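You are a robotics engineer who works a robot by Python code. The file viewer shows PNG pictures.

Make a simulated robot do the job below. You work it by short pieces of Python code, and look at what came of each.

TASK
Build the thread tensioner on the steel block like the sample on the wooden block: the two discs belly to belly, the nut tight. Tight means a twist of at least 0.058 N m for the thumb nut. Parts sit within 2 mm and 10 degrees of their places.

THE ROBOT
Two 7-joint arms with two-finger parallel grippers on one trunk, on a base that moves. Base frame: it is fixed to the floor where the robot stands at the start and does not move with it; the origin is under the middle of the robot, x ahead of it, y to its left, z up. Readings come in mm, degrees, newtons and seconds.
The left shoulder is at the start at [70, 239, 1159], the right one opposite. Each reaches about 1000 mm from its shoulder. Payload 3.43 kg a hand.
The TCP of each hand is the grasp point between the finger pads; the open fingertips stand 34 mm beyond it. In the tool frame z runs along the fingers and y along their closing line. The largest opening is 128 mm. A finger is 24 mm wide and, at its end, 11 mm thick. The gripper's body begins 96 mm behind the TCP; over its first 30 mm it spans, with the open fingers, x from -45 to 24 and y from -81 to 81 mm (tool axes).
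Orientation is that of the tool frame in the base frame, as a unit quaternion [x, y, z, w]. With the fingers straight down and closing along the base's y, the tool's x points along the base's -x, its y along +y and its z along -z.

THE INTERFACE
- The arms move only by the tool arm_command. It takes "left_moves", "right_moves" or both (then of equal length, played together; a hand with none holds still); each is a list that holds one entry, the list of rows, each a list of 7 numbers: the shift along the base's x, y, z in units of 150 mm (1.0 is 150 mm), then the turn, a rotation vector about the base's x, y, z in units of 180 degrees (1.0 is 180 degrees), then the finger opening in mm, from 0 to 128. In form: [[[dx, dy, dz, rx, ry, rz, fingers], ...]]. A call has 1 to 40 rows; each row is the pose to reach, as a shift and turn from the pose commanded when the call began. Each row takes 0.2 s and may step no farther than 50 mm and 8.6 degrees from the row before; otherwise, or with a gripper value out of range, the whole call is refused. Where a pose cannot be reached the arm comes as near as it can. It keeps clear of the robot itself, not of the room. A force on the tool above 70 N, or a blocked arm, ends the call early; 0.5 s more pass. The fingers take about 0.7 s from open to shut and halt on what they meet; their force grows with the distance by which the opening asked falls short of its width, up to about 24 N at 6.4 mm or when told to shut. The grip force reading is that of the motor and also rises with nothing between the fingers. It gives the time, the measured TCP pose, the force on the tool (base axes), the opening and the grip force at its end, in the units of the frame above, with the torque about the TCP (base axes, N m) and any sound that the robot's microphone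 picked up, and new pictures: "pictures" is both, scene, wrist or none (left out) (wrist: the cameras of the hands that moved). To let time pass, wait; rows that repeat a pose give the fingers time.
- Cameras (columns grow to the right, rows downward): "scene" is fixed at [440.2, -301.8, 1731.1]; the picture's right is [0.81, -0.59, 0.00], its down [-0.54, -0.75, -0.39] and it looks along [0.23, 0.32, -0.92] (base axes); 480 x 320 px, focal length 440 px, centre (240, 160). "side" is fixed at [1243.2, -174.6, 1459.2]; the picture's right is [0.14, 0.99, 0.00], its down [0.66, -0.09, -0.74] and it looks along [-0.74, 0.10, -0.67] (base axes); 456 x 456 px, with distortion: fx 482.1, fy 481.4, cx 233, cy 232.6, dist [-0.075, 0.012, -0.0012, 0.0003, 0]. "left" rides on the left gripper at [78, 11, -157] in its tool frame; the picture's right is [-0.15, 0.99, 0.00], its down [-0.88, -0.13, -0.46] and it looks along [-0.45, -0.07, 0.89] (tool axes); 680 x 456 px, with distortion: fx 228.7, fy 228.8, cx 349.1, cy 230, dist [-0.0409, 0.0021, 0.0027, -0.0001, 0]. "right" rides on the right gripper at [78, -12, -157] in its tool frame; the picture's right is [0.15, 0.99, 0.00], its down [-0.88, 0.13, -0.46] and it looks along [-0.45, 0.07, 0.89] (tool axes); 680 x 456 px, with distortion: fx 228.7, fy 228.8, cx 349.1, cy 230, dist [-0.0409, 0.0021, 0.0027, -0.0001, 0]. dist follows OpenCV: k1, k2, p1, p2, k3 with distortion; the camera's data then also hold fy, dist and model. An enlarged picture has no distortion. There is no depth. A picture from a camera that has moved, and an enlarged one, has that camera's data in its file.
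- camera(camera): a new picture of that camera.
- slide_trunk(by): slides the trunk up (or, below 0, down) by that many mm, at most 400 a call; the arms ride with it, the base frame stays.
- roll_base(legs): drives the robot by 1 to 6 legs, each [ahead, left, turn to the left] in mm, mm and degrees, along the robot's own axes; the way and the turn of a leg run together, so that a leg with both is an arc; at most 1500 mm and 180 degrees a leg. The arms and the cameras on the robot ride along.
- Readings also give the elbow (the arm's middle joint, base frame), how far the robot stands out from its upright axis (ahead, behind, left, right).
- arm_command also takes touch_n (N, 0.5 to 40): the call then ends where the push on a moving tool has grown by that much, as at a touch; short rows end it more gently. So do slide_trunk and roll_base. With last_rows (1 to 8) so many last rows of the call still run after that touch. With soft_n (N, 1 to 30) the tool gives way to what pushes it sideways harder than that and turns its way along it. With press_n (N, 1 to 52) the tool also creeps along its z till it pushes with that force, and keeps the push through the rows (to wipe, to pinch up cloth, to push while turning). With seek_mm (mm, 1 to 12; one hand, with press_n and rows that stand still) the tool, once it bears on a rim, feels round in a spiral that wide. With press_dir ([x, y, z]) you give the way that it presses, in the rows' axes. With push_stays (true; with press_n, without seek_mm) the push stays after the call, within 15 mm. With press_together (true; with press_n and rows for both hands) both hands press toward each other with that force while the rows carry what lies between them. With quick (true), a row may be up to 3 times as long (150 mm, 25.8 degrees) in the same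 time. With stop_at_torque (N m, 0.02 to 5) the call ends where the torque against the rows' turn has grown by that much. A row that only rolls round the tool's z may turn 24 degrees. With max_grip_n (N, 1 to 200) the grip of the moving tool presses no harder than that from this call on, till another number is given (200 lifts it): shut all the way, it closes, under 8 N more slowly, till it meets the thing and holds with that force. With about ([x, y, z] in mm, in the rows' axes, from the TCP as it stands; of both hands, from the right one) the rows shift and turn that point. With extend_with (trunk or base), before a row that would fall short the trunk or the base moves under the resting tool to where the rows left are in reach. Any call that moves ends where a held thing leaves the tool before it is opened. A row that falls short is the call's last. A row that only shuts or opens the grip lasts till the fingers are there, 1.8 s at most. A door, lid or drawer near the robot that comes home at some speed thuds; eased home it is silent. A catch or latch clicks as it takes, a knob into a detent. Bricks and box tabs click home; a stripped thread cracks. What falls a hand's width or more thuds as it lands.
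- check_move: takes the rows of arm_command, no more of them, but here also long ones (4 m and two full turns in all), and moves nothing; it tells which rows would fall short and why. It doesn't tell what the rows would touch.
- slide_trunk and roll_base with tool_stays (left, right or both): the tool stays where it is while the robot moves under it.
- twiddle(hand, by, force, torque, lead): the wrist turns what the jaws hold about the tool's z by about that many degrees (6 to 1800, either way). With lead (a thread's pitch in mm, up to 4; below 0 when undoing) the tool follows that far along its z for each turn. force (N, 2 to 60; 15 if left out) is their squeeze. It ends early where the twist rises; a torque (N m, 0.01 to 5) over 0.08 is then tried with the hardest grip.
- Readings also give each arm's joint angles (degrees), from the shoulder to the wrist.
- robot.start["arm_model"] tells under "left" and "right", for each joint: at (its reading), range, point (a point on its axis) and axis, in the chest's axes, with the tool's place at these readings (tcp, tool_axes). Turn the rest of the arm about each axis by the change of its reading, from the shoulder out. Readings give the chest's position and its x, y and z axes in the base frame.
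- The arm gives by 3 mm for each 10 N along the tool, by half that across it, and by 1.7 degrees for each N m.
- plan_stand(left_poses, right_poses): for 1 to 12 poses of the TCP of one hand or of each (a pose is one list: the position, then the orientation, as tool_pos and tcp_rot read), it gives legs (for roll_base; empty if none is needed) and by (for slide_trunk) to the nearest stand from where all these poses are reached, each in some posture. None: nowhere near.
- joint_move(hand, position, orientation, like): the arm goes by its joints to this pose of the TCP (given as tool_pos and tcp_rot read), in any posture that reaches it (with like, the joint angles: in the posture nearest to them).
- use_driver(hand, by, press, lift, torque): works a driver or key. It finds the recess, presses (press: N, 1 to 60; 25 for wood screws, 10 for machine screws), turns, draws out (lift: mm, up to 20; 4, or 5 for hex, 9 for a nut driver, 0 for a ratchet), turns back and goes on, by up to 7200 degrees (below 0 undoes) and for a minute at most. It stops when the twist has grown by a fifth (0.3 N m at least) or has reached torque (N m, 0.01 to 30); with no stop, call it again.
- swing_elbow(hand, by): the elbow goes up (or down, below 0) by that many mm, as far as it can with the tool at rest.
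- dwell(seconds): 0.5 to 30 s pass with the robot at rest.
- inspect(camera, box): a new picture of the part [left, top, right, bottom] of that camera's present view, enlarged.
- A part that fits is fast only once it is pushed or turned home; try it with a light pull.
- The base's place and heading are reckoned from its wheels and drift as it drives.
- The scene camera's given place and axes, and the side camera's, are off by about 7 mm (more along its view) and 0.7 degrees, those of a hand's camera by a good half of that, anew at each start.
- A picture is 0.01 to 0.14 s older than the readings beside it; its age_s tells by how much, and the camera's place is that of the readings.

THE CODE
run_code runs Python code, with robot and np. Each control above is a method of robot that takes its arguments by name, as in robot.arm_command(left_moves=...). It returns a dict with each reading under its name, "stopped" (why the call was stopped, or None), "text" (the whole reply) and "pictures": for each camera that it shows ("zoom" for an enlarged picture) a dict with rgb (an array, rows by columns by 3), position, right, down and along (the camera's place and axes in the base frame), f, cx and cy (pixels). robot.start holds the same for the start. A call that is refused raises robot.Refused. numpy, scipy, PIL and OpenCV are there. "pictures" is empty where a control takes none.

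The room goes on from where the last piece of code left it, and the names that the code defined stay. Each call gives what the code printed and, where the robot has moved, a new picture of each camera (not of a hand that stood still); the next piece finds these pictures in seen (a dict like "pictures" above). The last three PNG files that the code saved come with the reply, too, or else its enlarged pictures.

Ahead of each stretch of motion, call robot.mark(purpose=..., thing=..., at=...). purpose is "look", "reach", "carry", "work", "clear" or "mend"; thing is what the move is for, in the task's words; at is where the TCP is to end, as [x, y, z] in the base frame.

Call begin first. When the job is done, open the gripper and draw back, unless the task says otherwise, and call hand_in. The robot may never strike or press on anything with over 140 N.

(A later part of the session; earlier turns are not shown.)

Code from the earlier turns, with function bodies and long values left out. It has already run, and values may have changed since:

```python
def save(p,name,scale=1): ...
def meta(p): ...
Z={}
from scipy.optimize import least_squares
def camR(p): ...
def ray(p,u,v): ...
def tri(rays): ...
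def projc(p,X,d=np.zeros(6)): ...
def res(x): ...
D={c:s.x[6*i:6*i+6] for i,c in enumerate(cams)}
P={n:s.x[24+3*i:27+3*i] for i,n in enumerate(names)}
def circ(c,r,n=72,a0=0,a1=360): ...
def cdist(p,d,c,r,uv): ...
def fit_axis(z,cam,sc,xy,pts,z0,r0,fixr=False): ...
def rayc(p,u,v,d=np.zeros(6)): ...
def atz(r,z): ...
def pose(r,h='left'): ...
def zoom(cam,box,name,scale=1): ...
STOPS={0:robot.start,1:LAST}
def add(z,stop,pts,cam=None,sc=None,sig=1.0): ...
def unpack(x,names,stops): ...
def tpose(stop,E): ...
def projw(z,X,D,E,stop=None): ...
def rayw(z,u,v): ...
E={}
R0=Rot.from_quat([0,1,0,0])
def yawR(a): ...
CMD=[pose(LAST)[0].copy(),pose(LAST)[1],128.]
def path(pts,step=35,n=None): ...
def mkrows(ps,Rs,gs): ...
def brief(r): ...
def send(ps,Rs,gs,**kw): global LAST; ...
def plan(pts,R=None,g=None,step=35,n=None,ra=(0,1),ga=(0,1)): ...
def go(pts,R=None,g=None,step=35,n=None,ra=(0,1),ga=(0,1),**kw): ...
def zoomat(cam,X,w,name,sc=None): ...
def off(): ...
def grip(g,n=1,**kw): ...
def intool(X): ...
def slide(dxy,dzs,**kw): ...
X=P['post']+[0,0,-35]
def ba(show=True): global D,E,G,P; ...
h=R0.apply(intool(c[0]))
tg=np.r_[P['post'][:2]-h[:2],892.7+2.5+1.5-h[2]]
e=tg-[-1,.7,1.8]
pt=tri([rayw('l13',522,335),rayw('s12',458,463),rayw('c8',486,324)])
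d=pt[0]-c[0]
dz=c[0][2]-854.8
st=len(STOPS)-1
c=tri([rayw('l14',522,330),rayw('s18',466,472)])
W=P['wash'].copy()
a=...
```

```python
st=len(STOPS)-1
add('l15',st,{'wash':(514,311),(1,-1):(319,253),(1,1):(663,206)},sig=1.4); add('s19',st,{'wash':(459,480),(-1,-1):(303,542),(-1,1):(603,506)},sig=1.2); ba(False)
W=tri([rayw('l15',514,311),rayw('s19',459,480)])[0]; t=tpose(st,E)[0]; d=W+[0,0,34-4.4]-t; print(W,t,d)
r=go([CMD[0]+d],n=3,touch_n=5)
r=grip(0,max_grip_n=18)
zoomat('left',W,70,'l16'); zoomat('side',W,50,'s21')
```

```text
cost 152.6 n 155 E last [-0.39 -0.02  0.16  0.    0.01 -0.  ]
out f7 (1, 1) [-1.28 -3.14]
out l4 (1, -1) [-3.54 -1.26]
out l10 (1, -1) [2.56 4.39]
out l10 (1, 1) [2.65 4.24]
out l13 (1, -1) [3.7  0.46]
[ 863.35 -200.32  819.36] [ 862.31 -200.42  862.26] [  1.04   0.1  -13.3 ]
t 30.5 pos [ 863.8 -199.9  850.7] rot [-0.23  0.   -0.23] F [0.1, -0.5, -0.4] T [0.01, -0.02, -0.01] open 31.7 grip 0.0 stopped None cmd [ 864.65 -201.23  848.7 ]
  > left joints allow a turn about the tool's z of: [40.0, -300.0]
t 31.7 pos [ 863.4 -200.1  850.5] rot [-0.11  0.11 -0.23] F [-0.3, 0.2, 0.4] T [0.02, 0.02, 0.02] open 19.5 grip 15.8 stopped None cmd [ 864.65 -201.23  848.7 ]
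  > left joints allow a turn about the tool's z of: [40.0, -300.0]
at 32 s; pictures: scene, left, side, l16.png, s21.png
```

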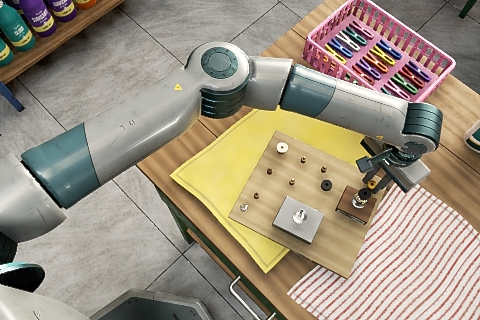

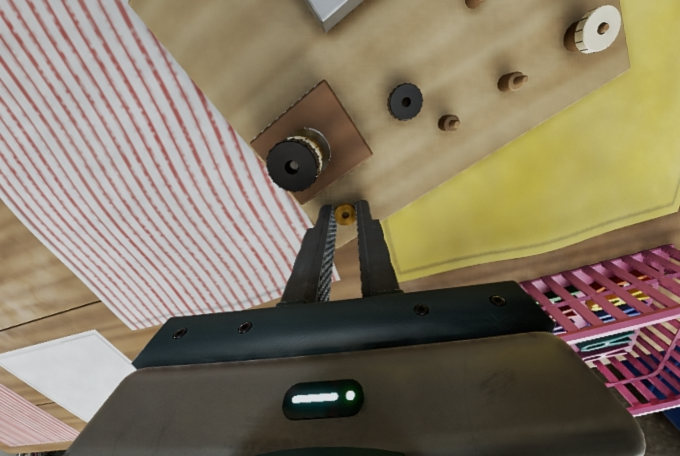

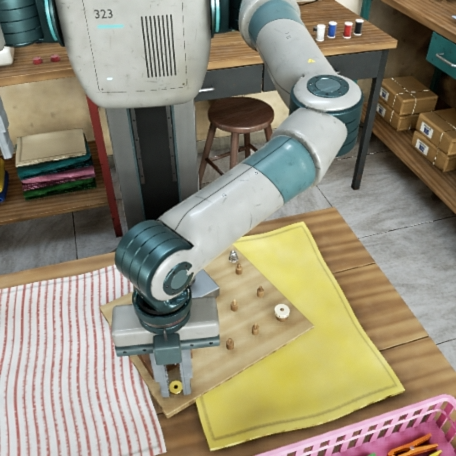

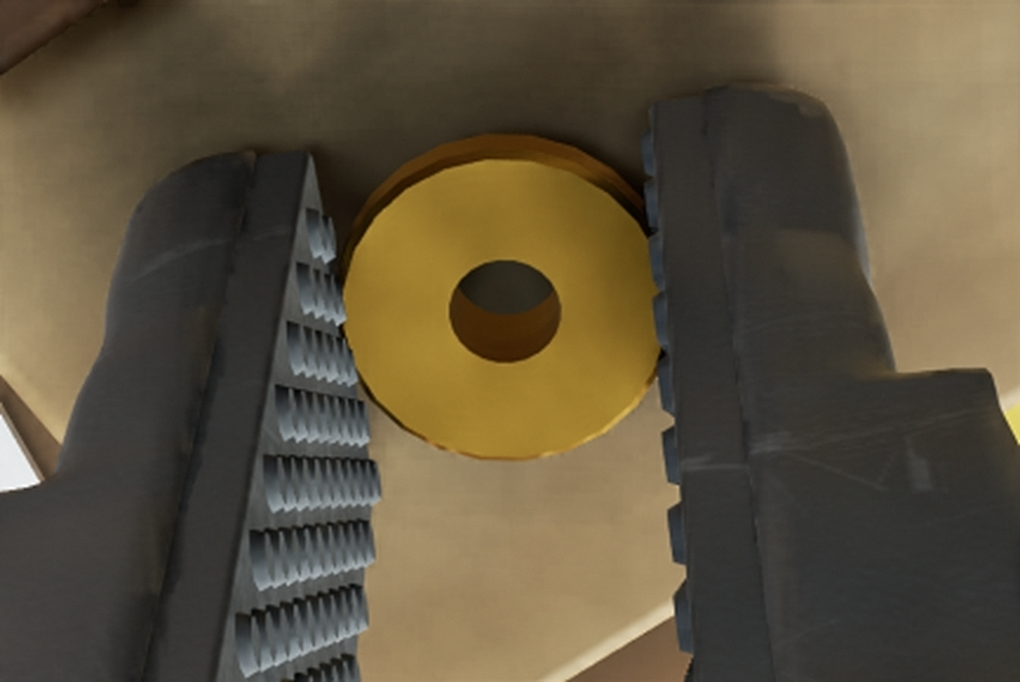

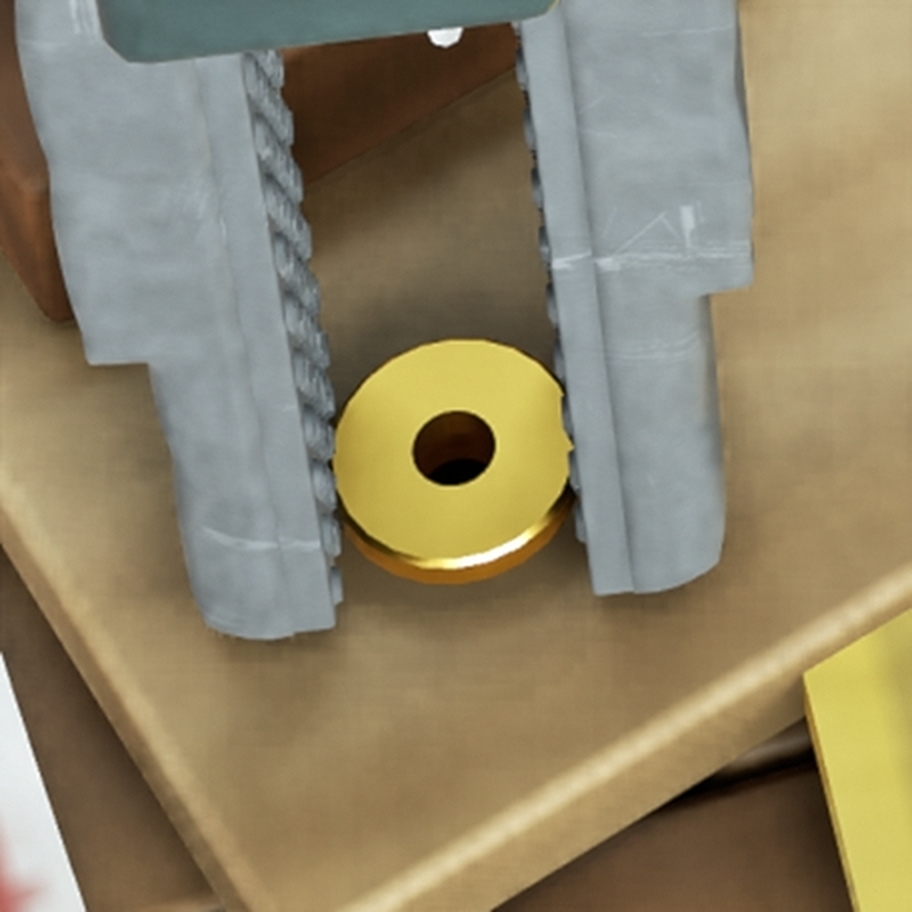

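```python
st=len(STOPS)-1
add('l16',st,{(1,-1):(310,150),(1,1):(649,103),'wash2':(505,311)},sig=2.2); add('s21',st,{'wash2':(454,448),(-1,-1):(335,628),(-1,1):(594,596)},sig=1.5); ba(False)
print(P['wash2'],intool(P['wash2'])); h=R0.apply(intool(P['wash2']))
tg=np.r_[P['post'][:2]-h[:2],892.7+2.5+7.3-h[2]]
robot.mark(purpose='carry',thing='brass washer',at=[float(tg[0]),float(tg[1]),893])
a=CMD[0].copy(); e=tg-[-.6,.9,1.8]
pl=plan([a+[1,0,60],a+[3,0,150],[e[0],e[1],985],e],step=38); print(np.array(pl[0]))
r=send(*pl)
zoomat('left',P['post']+[-3,0,0],110,'l17'); zoomat('side',P['post'],50,'s22');zoomat('scene',P['post'],50,'c9')
```

```text
Traceback (most recent call last):
  File "code28", line 2, in <module>
    add('l16',st,{(1,-1):(310,150),(1,1):(649,103),'wash2':(505,311)},sig=2.2); add('s21',st,{'wash2':(454,448),(-1,-1):(335,628),(-1,1):(594,596)},sig=1.5); ba(False)
                                                                                                                                                              ~~^^^^^^^
  File "code23", line 24, in ba
    x0=np.concatenate([D[c] for c in cams]+[G]+[E.get(s,np.zeros(6)) for s in stops]+[P[n] for n in names])
                                                                                      ~^^^
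KeyError: 'wash2'
at 32 s; pictures: none, as the robot has not moved
```

```python
P['wash2']=W.copy(); ba(False)
print(P['wash2'],intool(P['wash2'])); h=R0.apply(intool(P['wash2']))
tg=np.r_[P['post'][:2]-h[:2],892.7+2.5+7.3-h[2]]
robot.mark(purpose='carry',thing='brass washer',at=[float(tg[0]),float(tg[1]),893])
a=CMD[0].copy(); e=tg-[-.6,.9,1.8]
pl=plan([a+[1,0,60],a+[3,0,150],[e[0],e[1],985],e],step=38); print(np.array(pl[0]))
assert all(p[2]>955 for p in pl[0] if 770<p[0]<835)
r=send(*pl)
zoomat('left',P['post']+[-3,0,0],110,'l17'); zoomat('side',P['post'],50,'s22');zoomat('scene',P['post'],50,'c9')
```

```text
cost 158.9 n 161 E last [ 0.19 -0.57 -0.08 -0.01 -0.    0.  ]
out f7 (1, 1) [-1.05 -3.15]
out l4 (1, -1) [-3.38 -1.32]
out l10 (1, -1) [2.77 4.33]
out l10 (1, 1) [2.76 4.21]
out l13 (1, -1) [3.88 0.41]
[ 862.53 -200.19  819.39] [ 1.    0.54 31.03]
[[ 864.73 -201.23  853.72]
 [ 864.97 -201.23  867.76]
 [ 865.36 -201.23  889.34]
 [ 865.88 -201.23  916.93]
 [ 866.54 -201.23  949.03]
 [ 854.21 -199.13  980.03]
 [ 820.26 -193.59  991.45]
 [ 784.16 -187.75  992.47]
 [ 749.66 -182.18  989.11]
 [ 718.98 -177.22  981.24]
 [ 695.44 -173.42  967.64]
 [ 683.02 -171.41  950.36]
 [ 679.82 -170.89  936.74]
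 [ 679.6  -170.86  931.73]]
t 34.9 pos [ 680.  -169.3  933.6] rot [-0.11  0.11 -0.23] F [0.0, 0.3, -0.6] T [0.0, 0.03, 0.01] open 19.5 grip 16.3 stopped None cmd [ 679.6  -170.86  931.73]
  > left joints allow a turn about the tool's z of: [70.0, -270.0]
at 35 s; pictures: scene, left, side, l17.png, s22.png, c9.png
```

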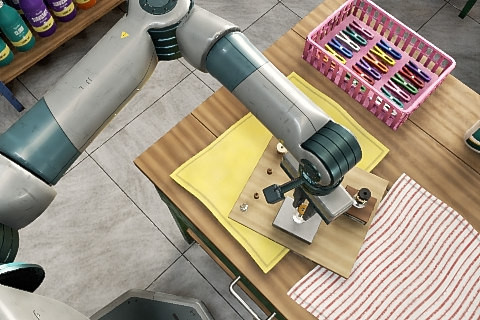

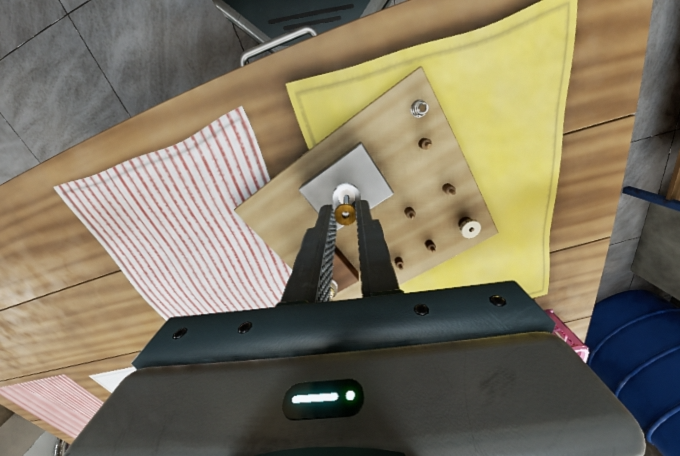

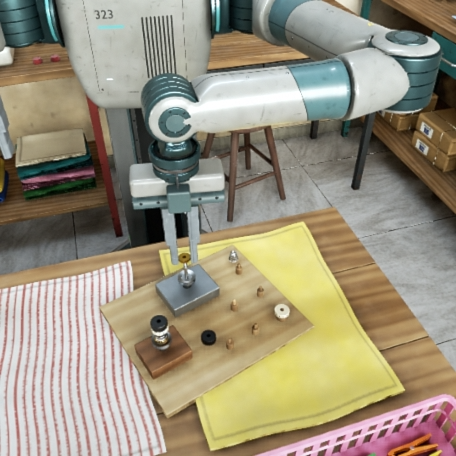

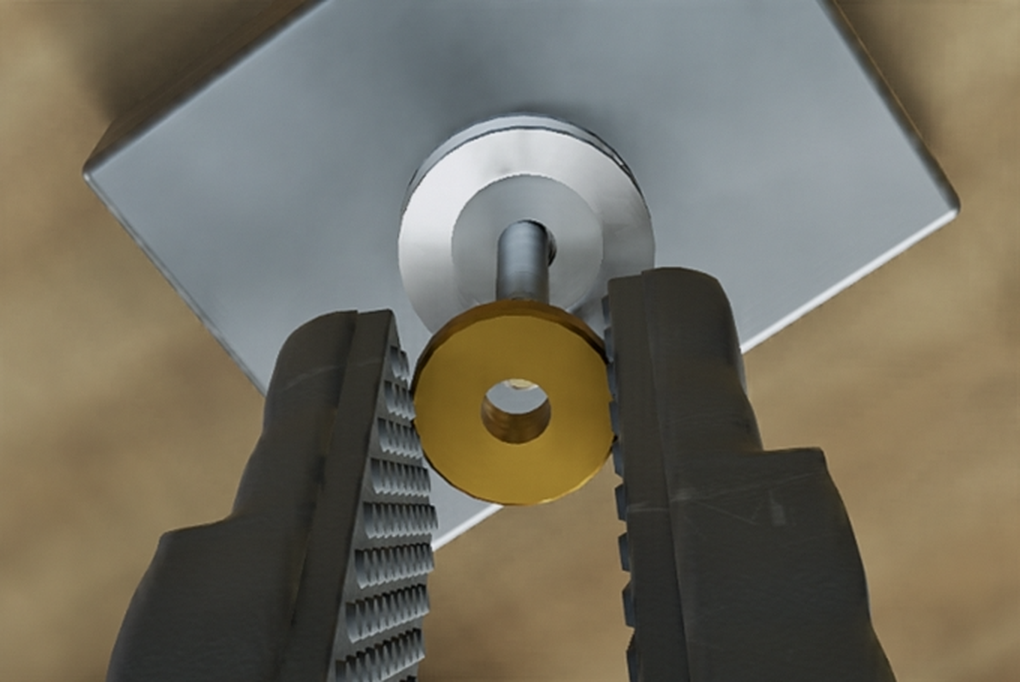

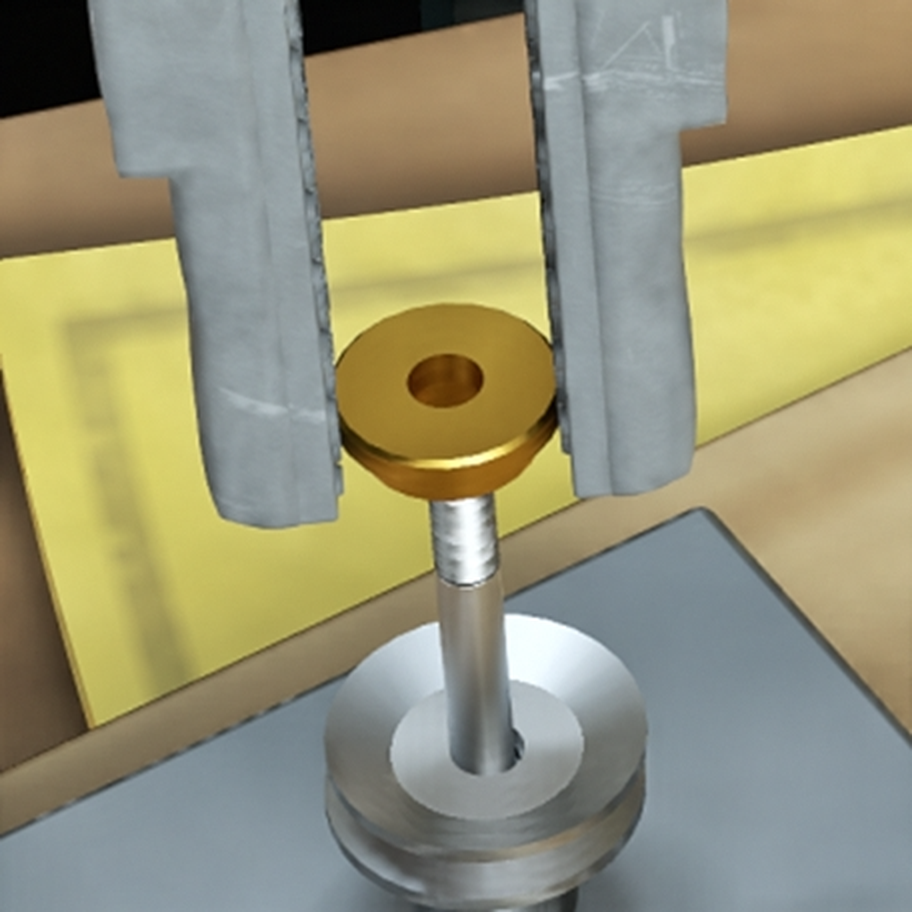

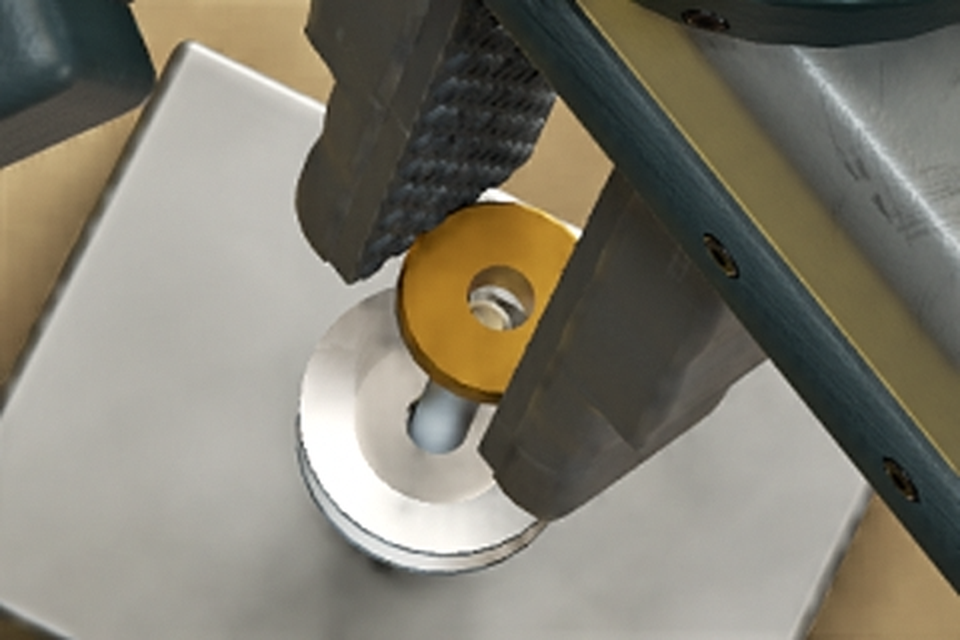

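```python
st=len(STOPS)-1
P['wash3']=np.array([678,-169,902.])
add('l17',st,{'post':(519,369),(1,-1):(393,309),(1,1):(607,280),'wash3':(516,410),'k2':(960,208),'k4':(82,174)},sig=1.4); add('s22',st,{(-1,-1):(338,521),(-1,1):(575,498),'wash3':(445,380)},sig=1.5); add('c9',st,{'wash3':(502,297)},sig=1.5); ba(False)
print(P['wash3'],intool(P['wash3']),P['post'],P['post']-P['wash3'],pt[0]-P['wash3'])
print(tri([rayw('s22',445,380),rayw('c9',502,297)]),tri([rayw('s12',458,463),rayw('c8',486,324)]))
```

```text
cost 177.5 n 171 E last [ 0.42 -0.11  0.73  0.   -0.03 -0.01]
out f7 (1, 1) [-1.14 -3.64]
out l4 (1, -1) [-3.43 -1.52]
out l10 (1, -1) [2.72 4.08]
out l10 (1, 1) [2.65 3.95]
out l12 (1, -1) [-1.32 -3.02]
out l12 (1, 1) [-1.82 -3.13]
out l13 (1, -1) [3.83 0.19]
out l17 (1, -1) [0.8  3.69]
out l17 (1, 1) [1.16 3.39]
[ 678.   -169.74  902.94] [ 2.37 -0.28 31.39] [ 678.   -169.42  892.48] [ -0.     0.32 -10.46] [ -0.07   0.34 -10.32]
(array([ 678.03, -169.78,  902.98]), [np.float64(0.0719343372514052), np.float64(0.07193433725140695)]) (array([ 678.06, -169.33,  892.33]), [np.float64(0.12073206048259225), np.float64(0.12073206048259899)])
at 35 s; pictures: none, as the robot has not moved
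```

```python
dz=41.2
r=slide([0,.2],[1.5,3.5,6,10,15,20,25,30,35,dz-3,dz-1,dz],touch_n=4)
zoomat('left',X,80,'l18'); zoomat('side',X,60,'s23')
```

```text
t 37.8 pos [ 678.2 -168.8  892.9] rot [-0.11  0.   -0.23] F [0.7, 0.8, 1.5] T [0.01, -0.03, -0.02] open 19.5 grip 16.5 stopped None cmd [ 679.6  -170.66  890.53]
  > left joints allow a turn about the tool's z of: [70.0, -270.0]
at 38 s; pictures: scene, left, side, l18.png, s23.png
```

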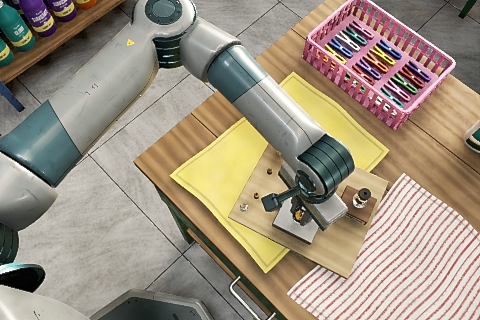

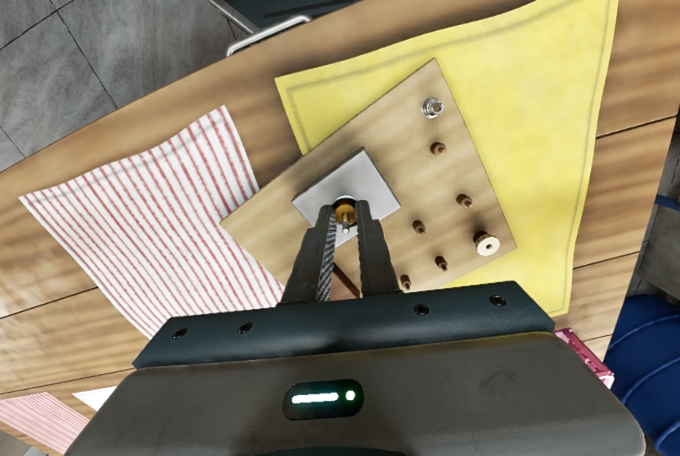

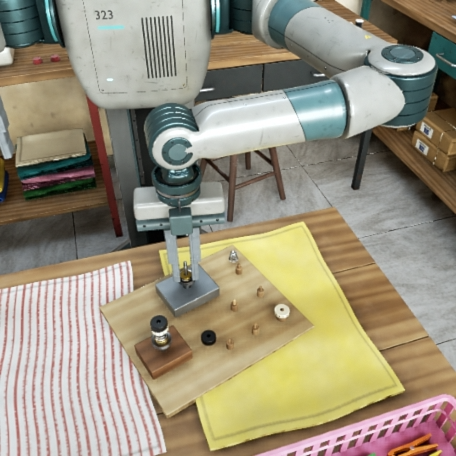

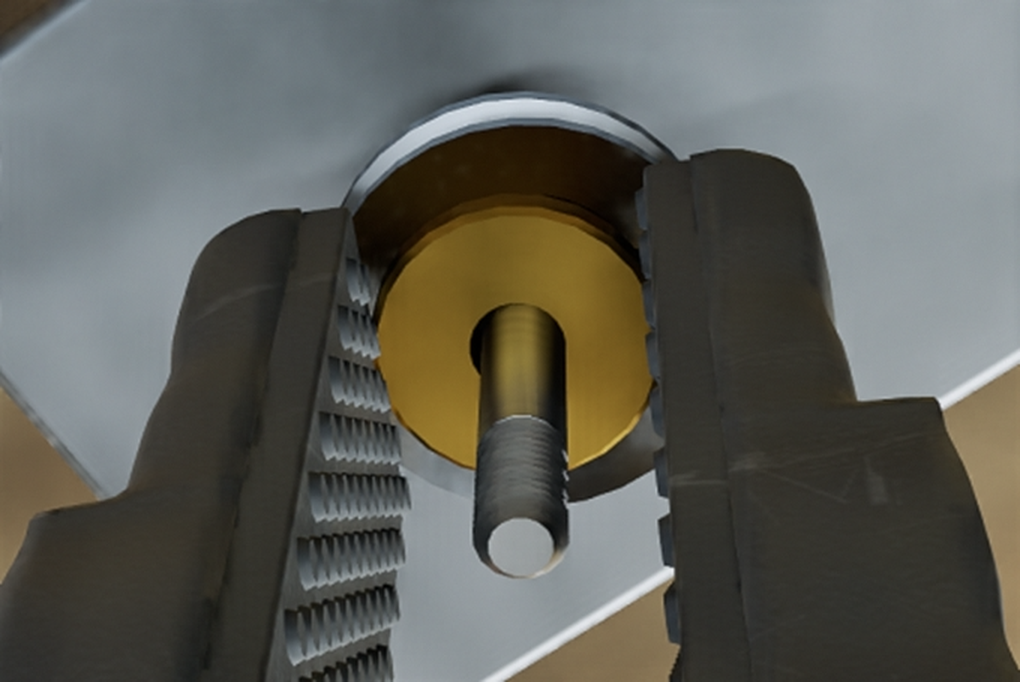

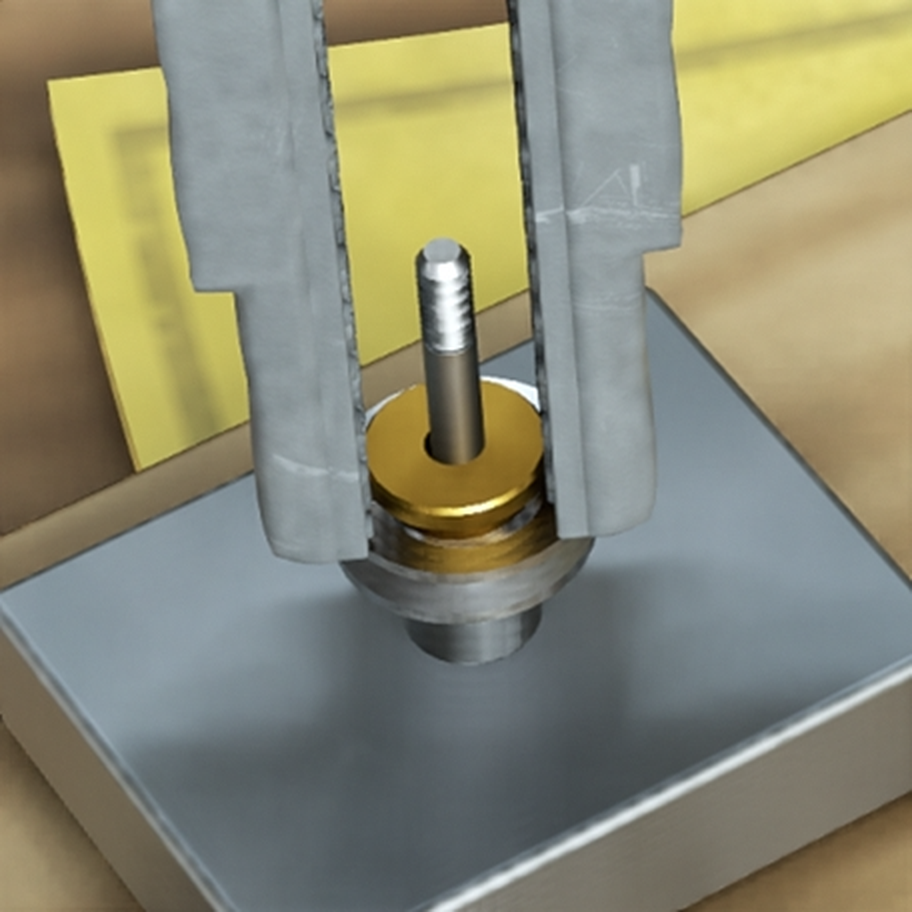

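```python
S=P['spr'].copy(); print(S)
uv=np.array([(307,505),(574,505),(441,602),(350,577),(535,574)],float)/2
s=least_squares(lambda x:cdist(Z['s8'],D['side'],[x[0],x[1],812.8],x[2],uv),[602,-77.6,9],diff_step=1e-5); print(s.x,s.fun)
robot.mark(purpose='clear',thing='brass washer',at=[678,-169,940])
send([CMD[0]+[0,0,.8]],[CMD[1]],[29])
robot.mark(purpose='reach',thing='spring',at=[float(S[0]),float(S[1]),847.5])
a=CMD[0].copy(); e=np.array([S[0]+.5,S[1]-1.2,860])
r=go([a+[0,0,35],a+[0,0,80],[e[0],e[1],950],e],step=34)
zoomat('left',S+[0,0,-5],100,'l19'); zoomat('side',S+[0,0,-5],55,'s24'); zoomat('side',X,60,'s25')
```

```text
[602.68 -77.69 828.67]
[604.41 -77.93   8.84] [ 0.08 -0.08 -0.01 -0.13  0.15]
t 38.3 pos [ 678.3 -168.9  892.8] rot [-0.11  0.11 -0.23] F [-0.8, 0.0, 0.6] T [0.02, 0.02, -0.02] open 29.2 grip 0.0 stopped None cmd [ 679.6  -170.66  891.33]
  > left joints allow a turn about the tool's z of: [70.0, -270.0]
t 41.2 pos [601.7 -77.6 861.9] rot [-0.11  0.11 -0.23] F [0.8, 0.1, -0.6] T [-0.01, -0.01, 0.03] open 29.2 grip 0.0 stopped None cmd [603.18 -78.89 860.  ]
  > left joints allow a turn about the tool's z of: [80.0, -260.0]
at 41 s; pictures: scene, left, side, l19.png, s24.png, s25.png
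```

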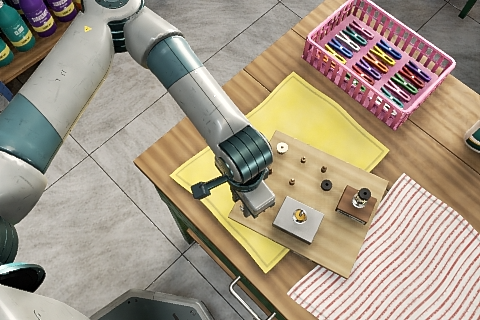

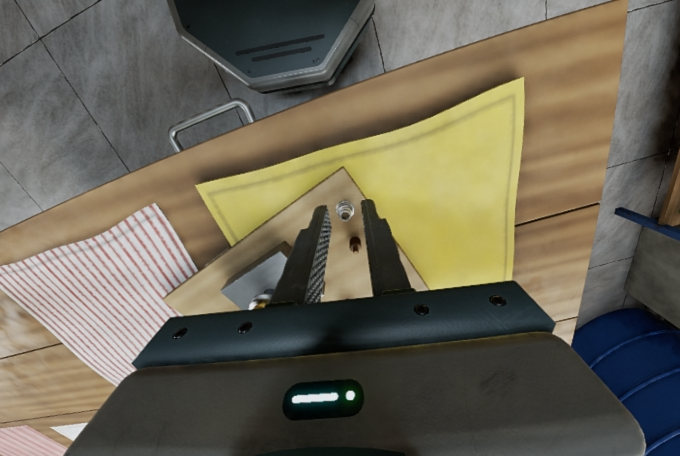

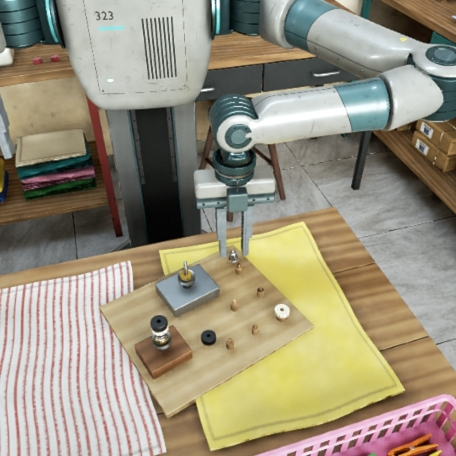

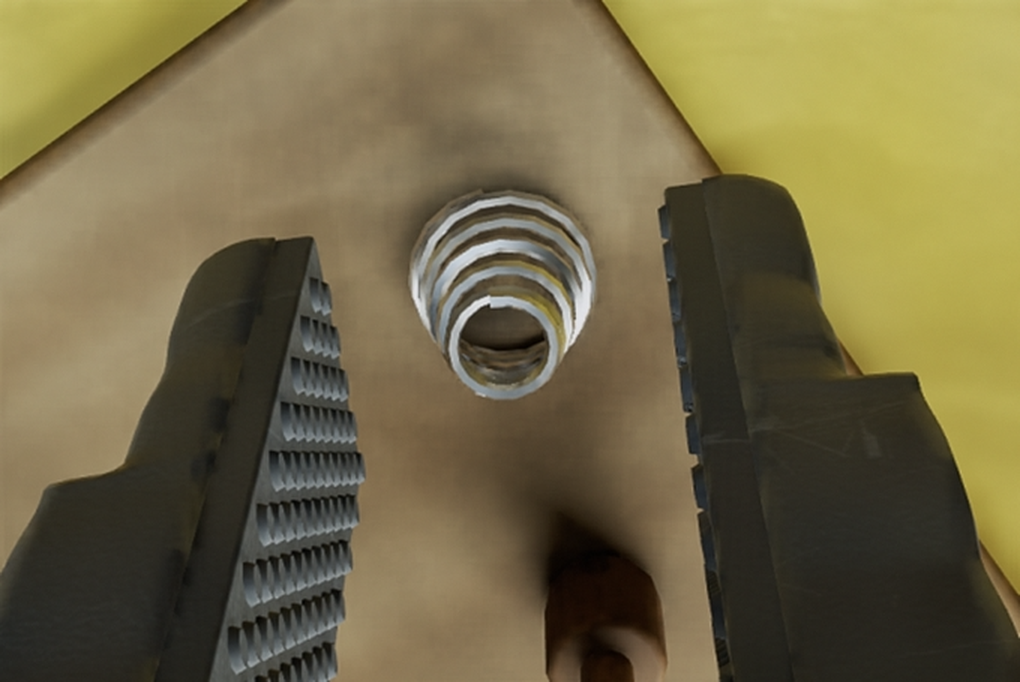

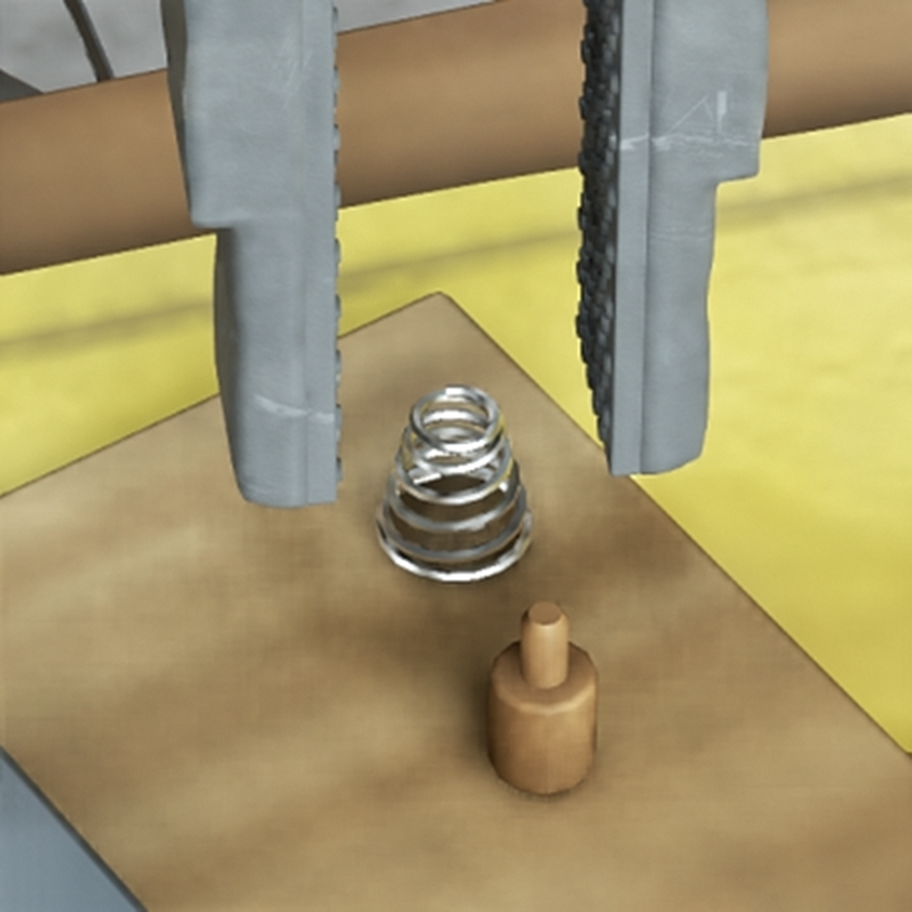

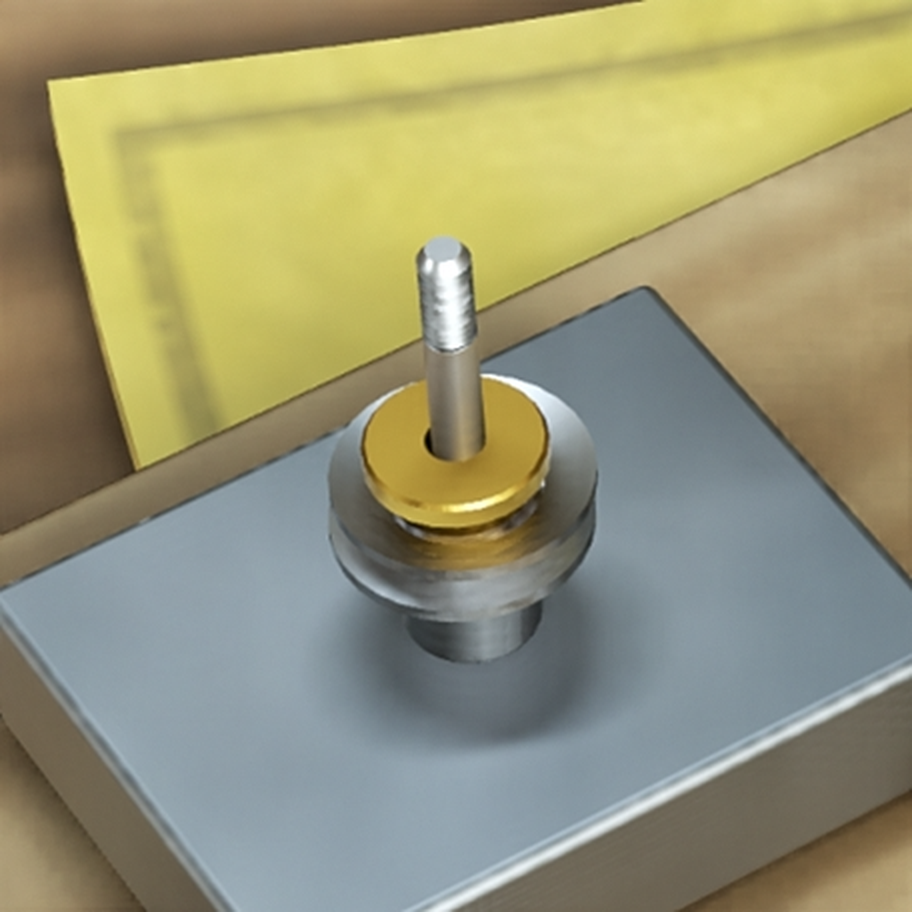

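```python
st=len(STOPS)-1
add('l19',st,{'spr':(504,347),(1,-1):(313,236),(1,1):(665,188)},sig=1.5); add('s24',st,{(-1,-1):(335,501),(-1,1):(610,474),'spr':(455,420)},sig=1.4); ba(False)
t=tpose(st,E)[0]; print(t,P['spr'])
foot=tri([rayw('l19',503,276),rayw('s24',455,528)]); print(foot)
print(fit_axis('s8','side',2,P['spr'],[(307,505),(574,505),(441,602),(350,577),(535,574)],812,9))
print('p1 bottom',fit_axis('s24','side',2,P['p1'],[(541,795)],812,6,True))
print('washer top', fit_axis('s25','side',2,P['post'],[(362,447),(550,443),(457,513)],862,10.5))
```

```text
cost 187.8 n 177 E last [ 0.45 -0.16  0.45 -0.   -0.01  0.  ]
out f7 (1, 1) [-1.   -3.79]
out l4 (1, -1) [-3.35 -1.63]
out l10 (1, -1) [2.81 3.95]
out l10 (1, 1) [2.81 3.83]
out l12 (1, -1) [-1.24 -3.13]
out l12 (1, 1) [-1.69 -3.24]
out l13 (1, -1) [3.91 0.09]
out l17 (1, -1) [0.87 3.59]
out l17 (1, 1) [1.28 3.29]
[602.15 -77.76 862.35] [602.51 -77.62 828.09]
(array([602.56, -77.78, 810.65]), [np.float64(0.08343530534558842), np.float64(0.0834353053456019)])
(array([810.75,   8.87]), np.float64(0.2662754760325247))
p1 bottom (array([811.47,   6.  ]), np.float64(1.2293710524346434e-06))
washer top (array([861.46,  10.49]), np.float64(1.0910444859993949))
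at 41 s; pictures: none, as the robot has not moved
```

```python
d=np.array([602.5,-77.7,845.5])-t; print(d)
r=slide(d[:2],[4,9,13,-d[2]-1.5,-d[2]],touch_n=3)
r=grip(0,max_grip_n=10)
zoomat('left',S+[0,0,-8],70,'l20'); zoomat('side',S+[0,0,-5],55,'s26')
```

```text
[  0.35   0.06 -16.85]
t 42.5 pos [602.1 -78.1 846.1] rot [-0.11  0.11 -0.23] F [-1.1, 0.0, 2.0] T [-0.07, -0.05, -0.04] open 29.2 grip 0.4 stopped None cmd [603.53 -78.83 843.15]
  > left joints allow a turn about the tool's z of: [80.0, -270.0]
t 43.4 pos [602.2 -78.2 846.2] rot [-0.23  0.11  0.11] F [0.6, -0.5, 2.4] T [-0.03, 0.04, 0.01] open 17.3 grip 7.9 stopped None cmd [603.53 -78.83 843.15]
  > left joints allow a turn about the tool's z of: [80.0, -270.0]
at 43 s; pictures: scene, left, side, l20.png, s26.png
```

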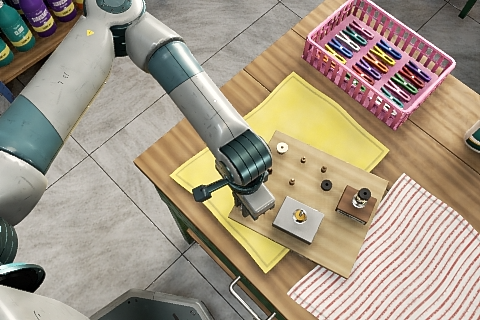

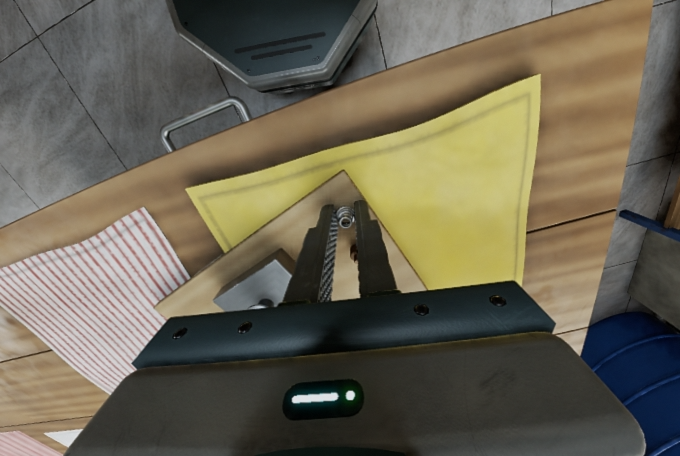

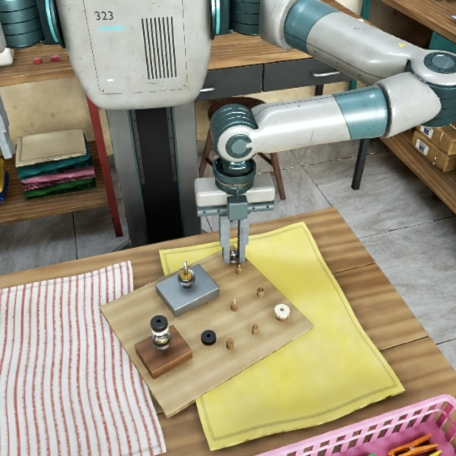

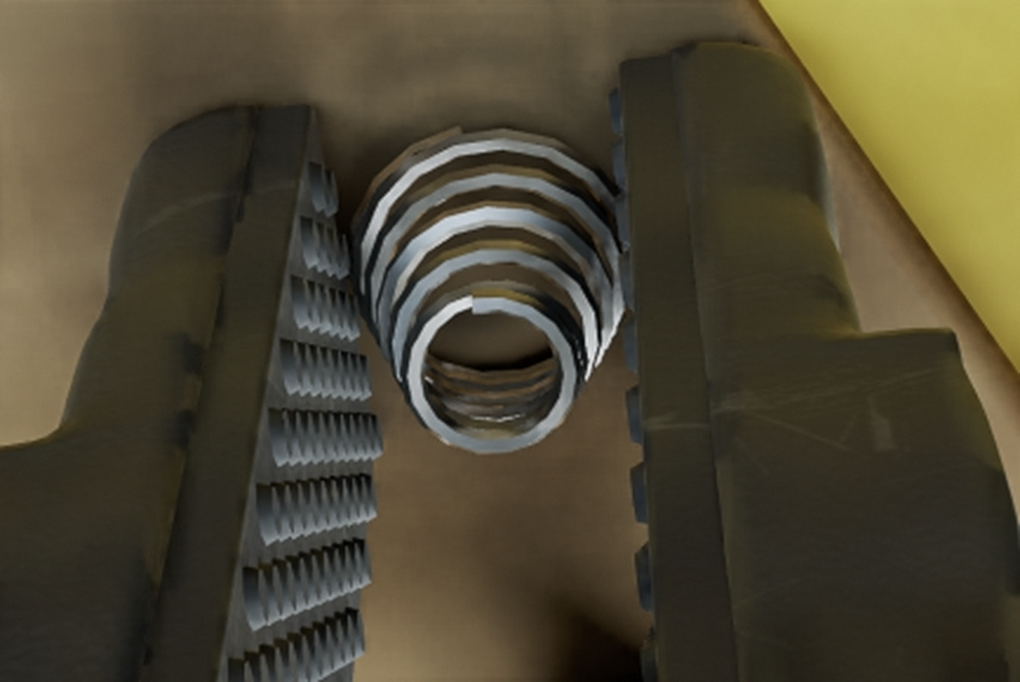

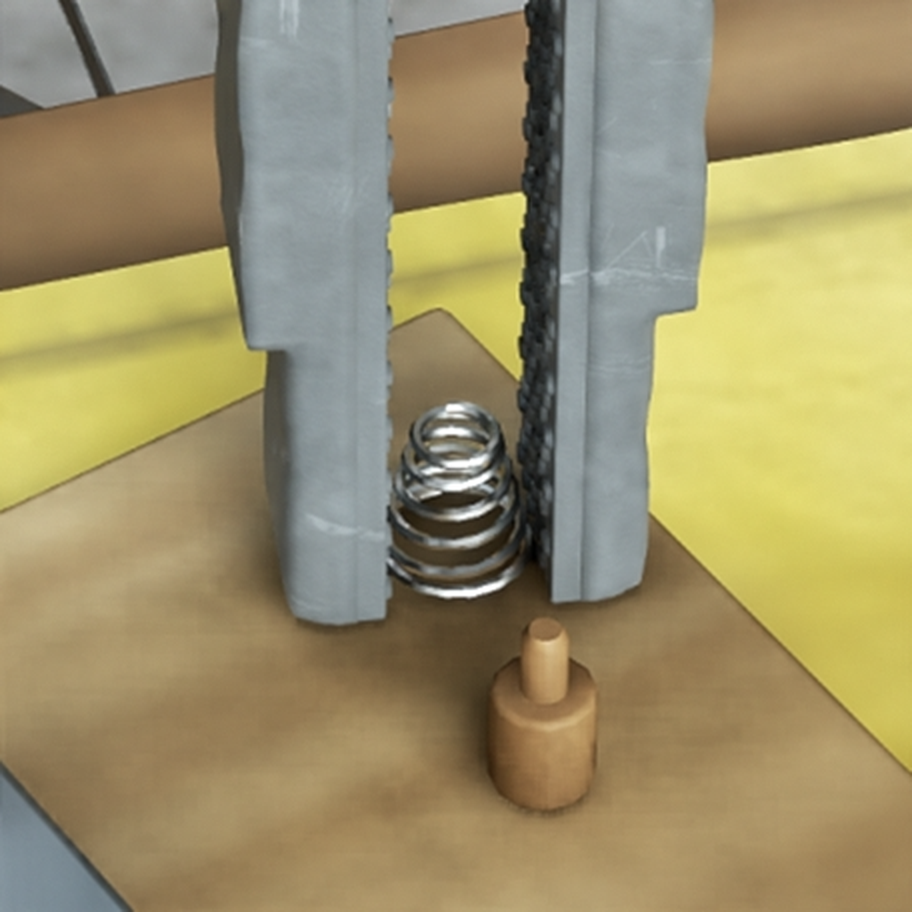

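```python
tg=np.r_[P['post'][:2]-[.3,0],930.3]
robot.mark(purpose='carry',thing='spring',at=[float(tg[0]),float(tg[1]),897])
a=CMD[0].copy(); e=tg-[-.6,1.2,1.8]
pl=plan([a+[0,0,35],a+[0,0,120],[e[0],e[1],980],e],step=32)
r=send(*pl)
zoomat('left',P['post']+[-3,0,0],110,'l21'); zoomat('side',P['post'],50,'s27');zoomat('scene',P['post'],50,'c10')
```

```text
t 46.3 pos [ 675.9 -170.8  931.1] rot [ 0.23 -0.11  0.23] F [-0.2, 0.1, 0.6] T [-0.01, 0.02, 0.03] open 17.2 grip 9.1 stopped None cmd [ 678.27 -170.67  928.5 ]
  > left joints allow a turn about the tool's z of: [70.0, -270.0]
at 46 s; pictures: scene, left, side, l21.png, s27.png, c10.png
```

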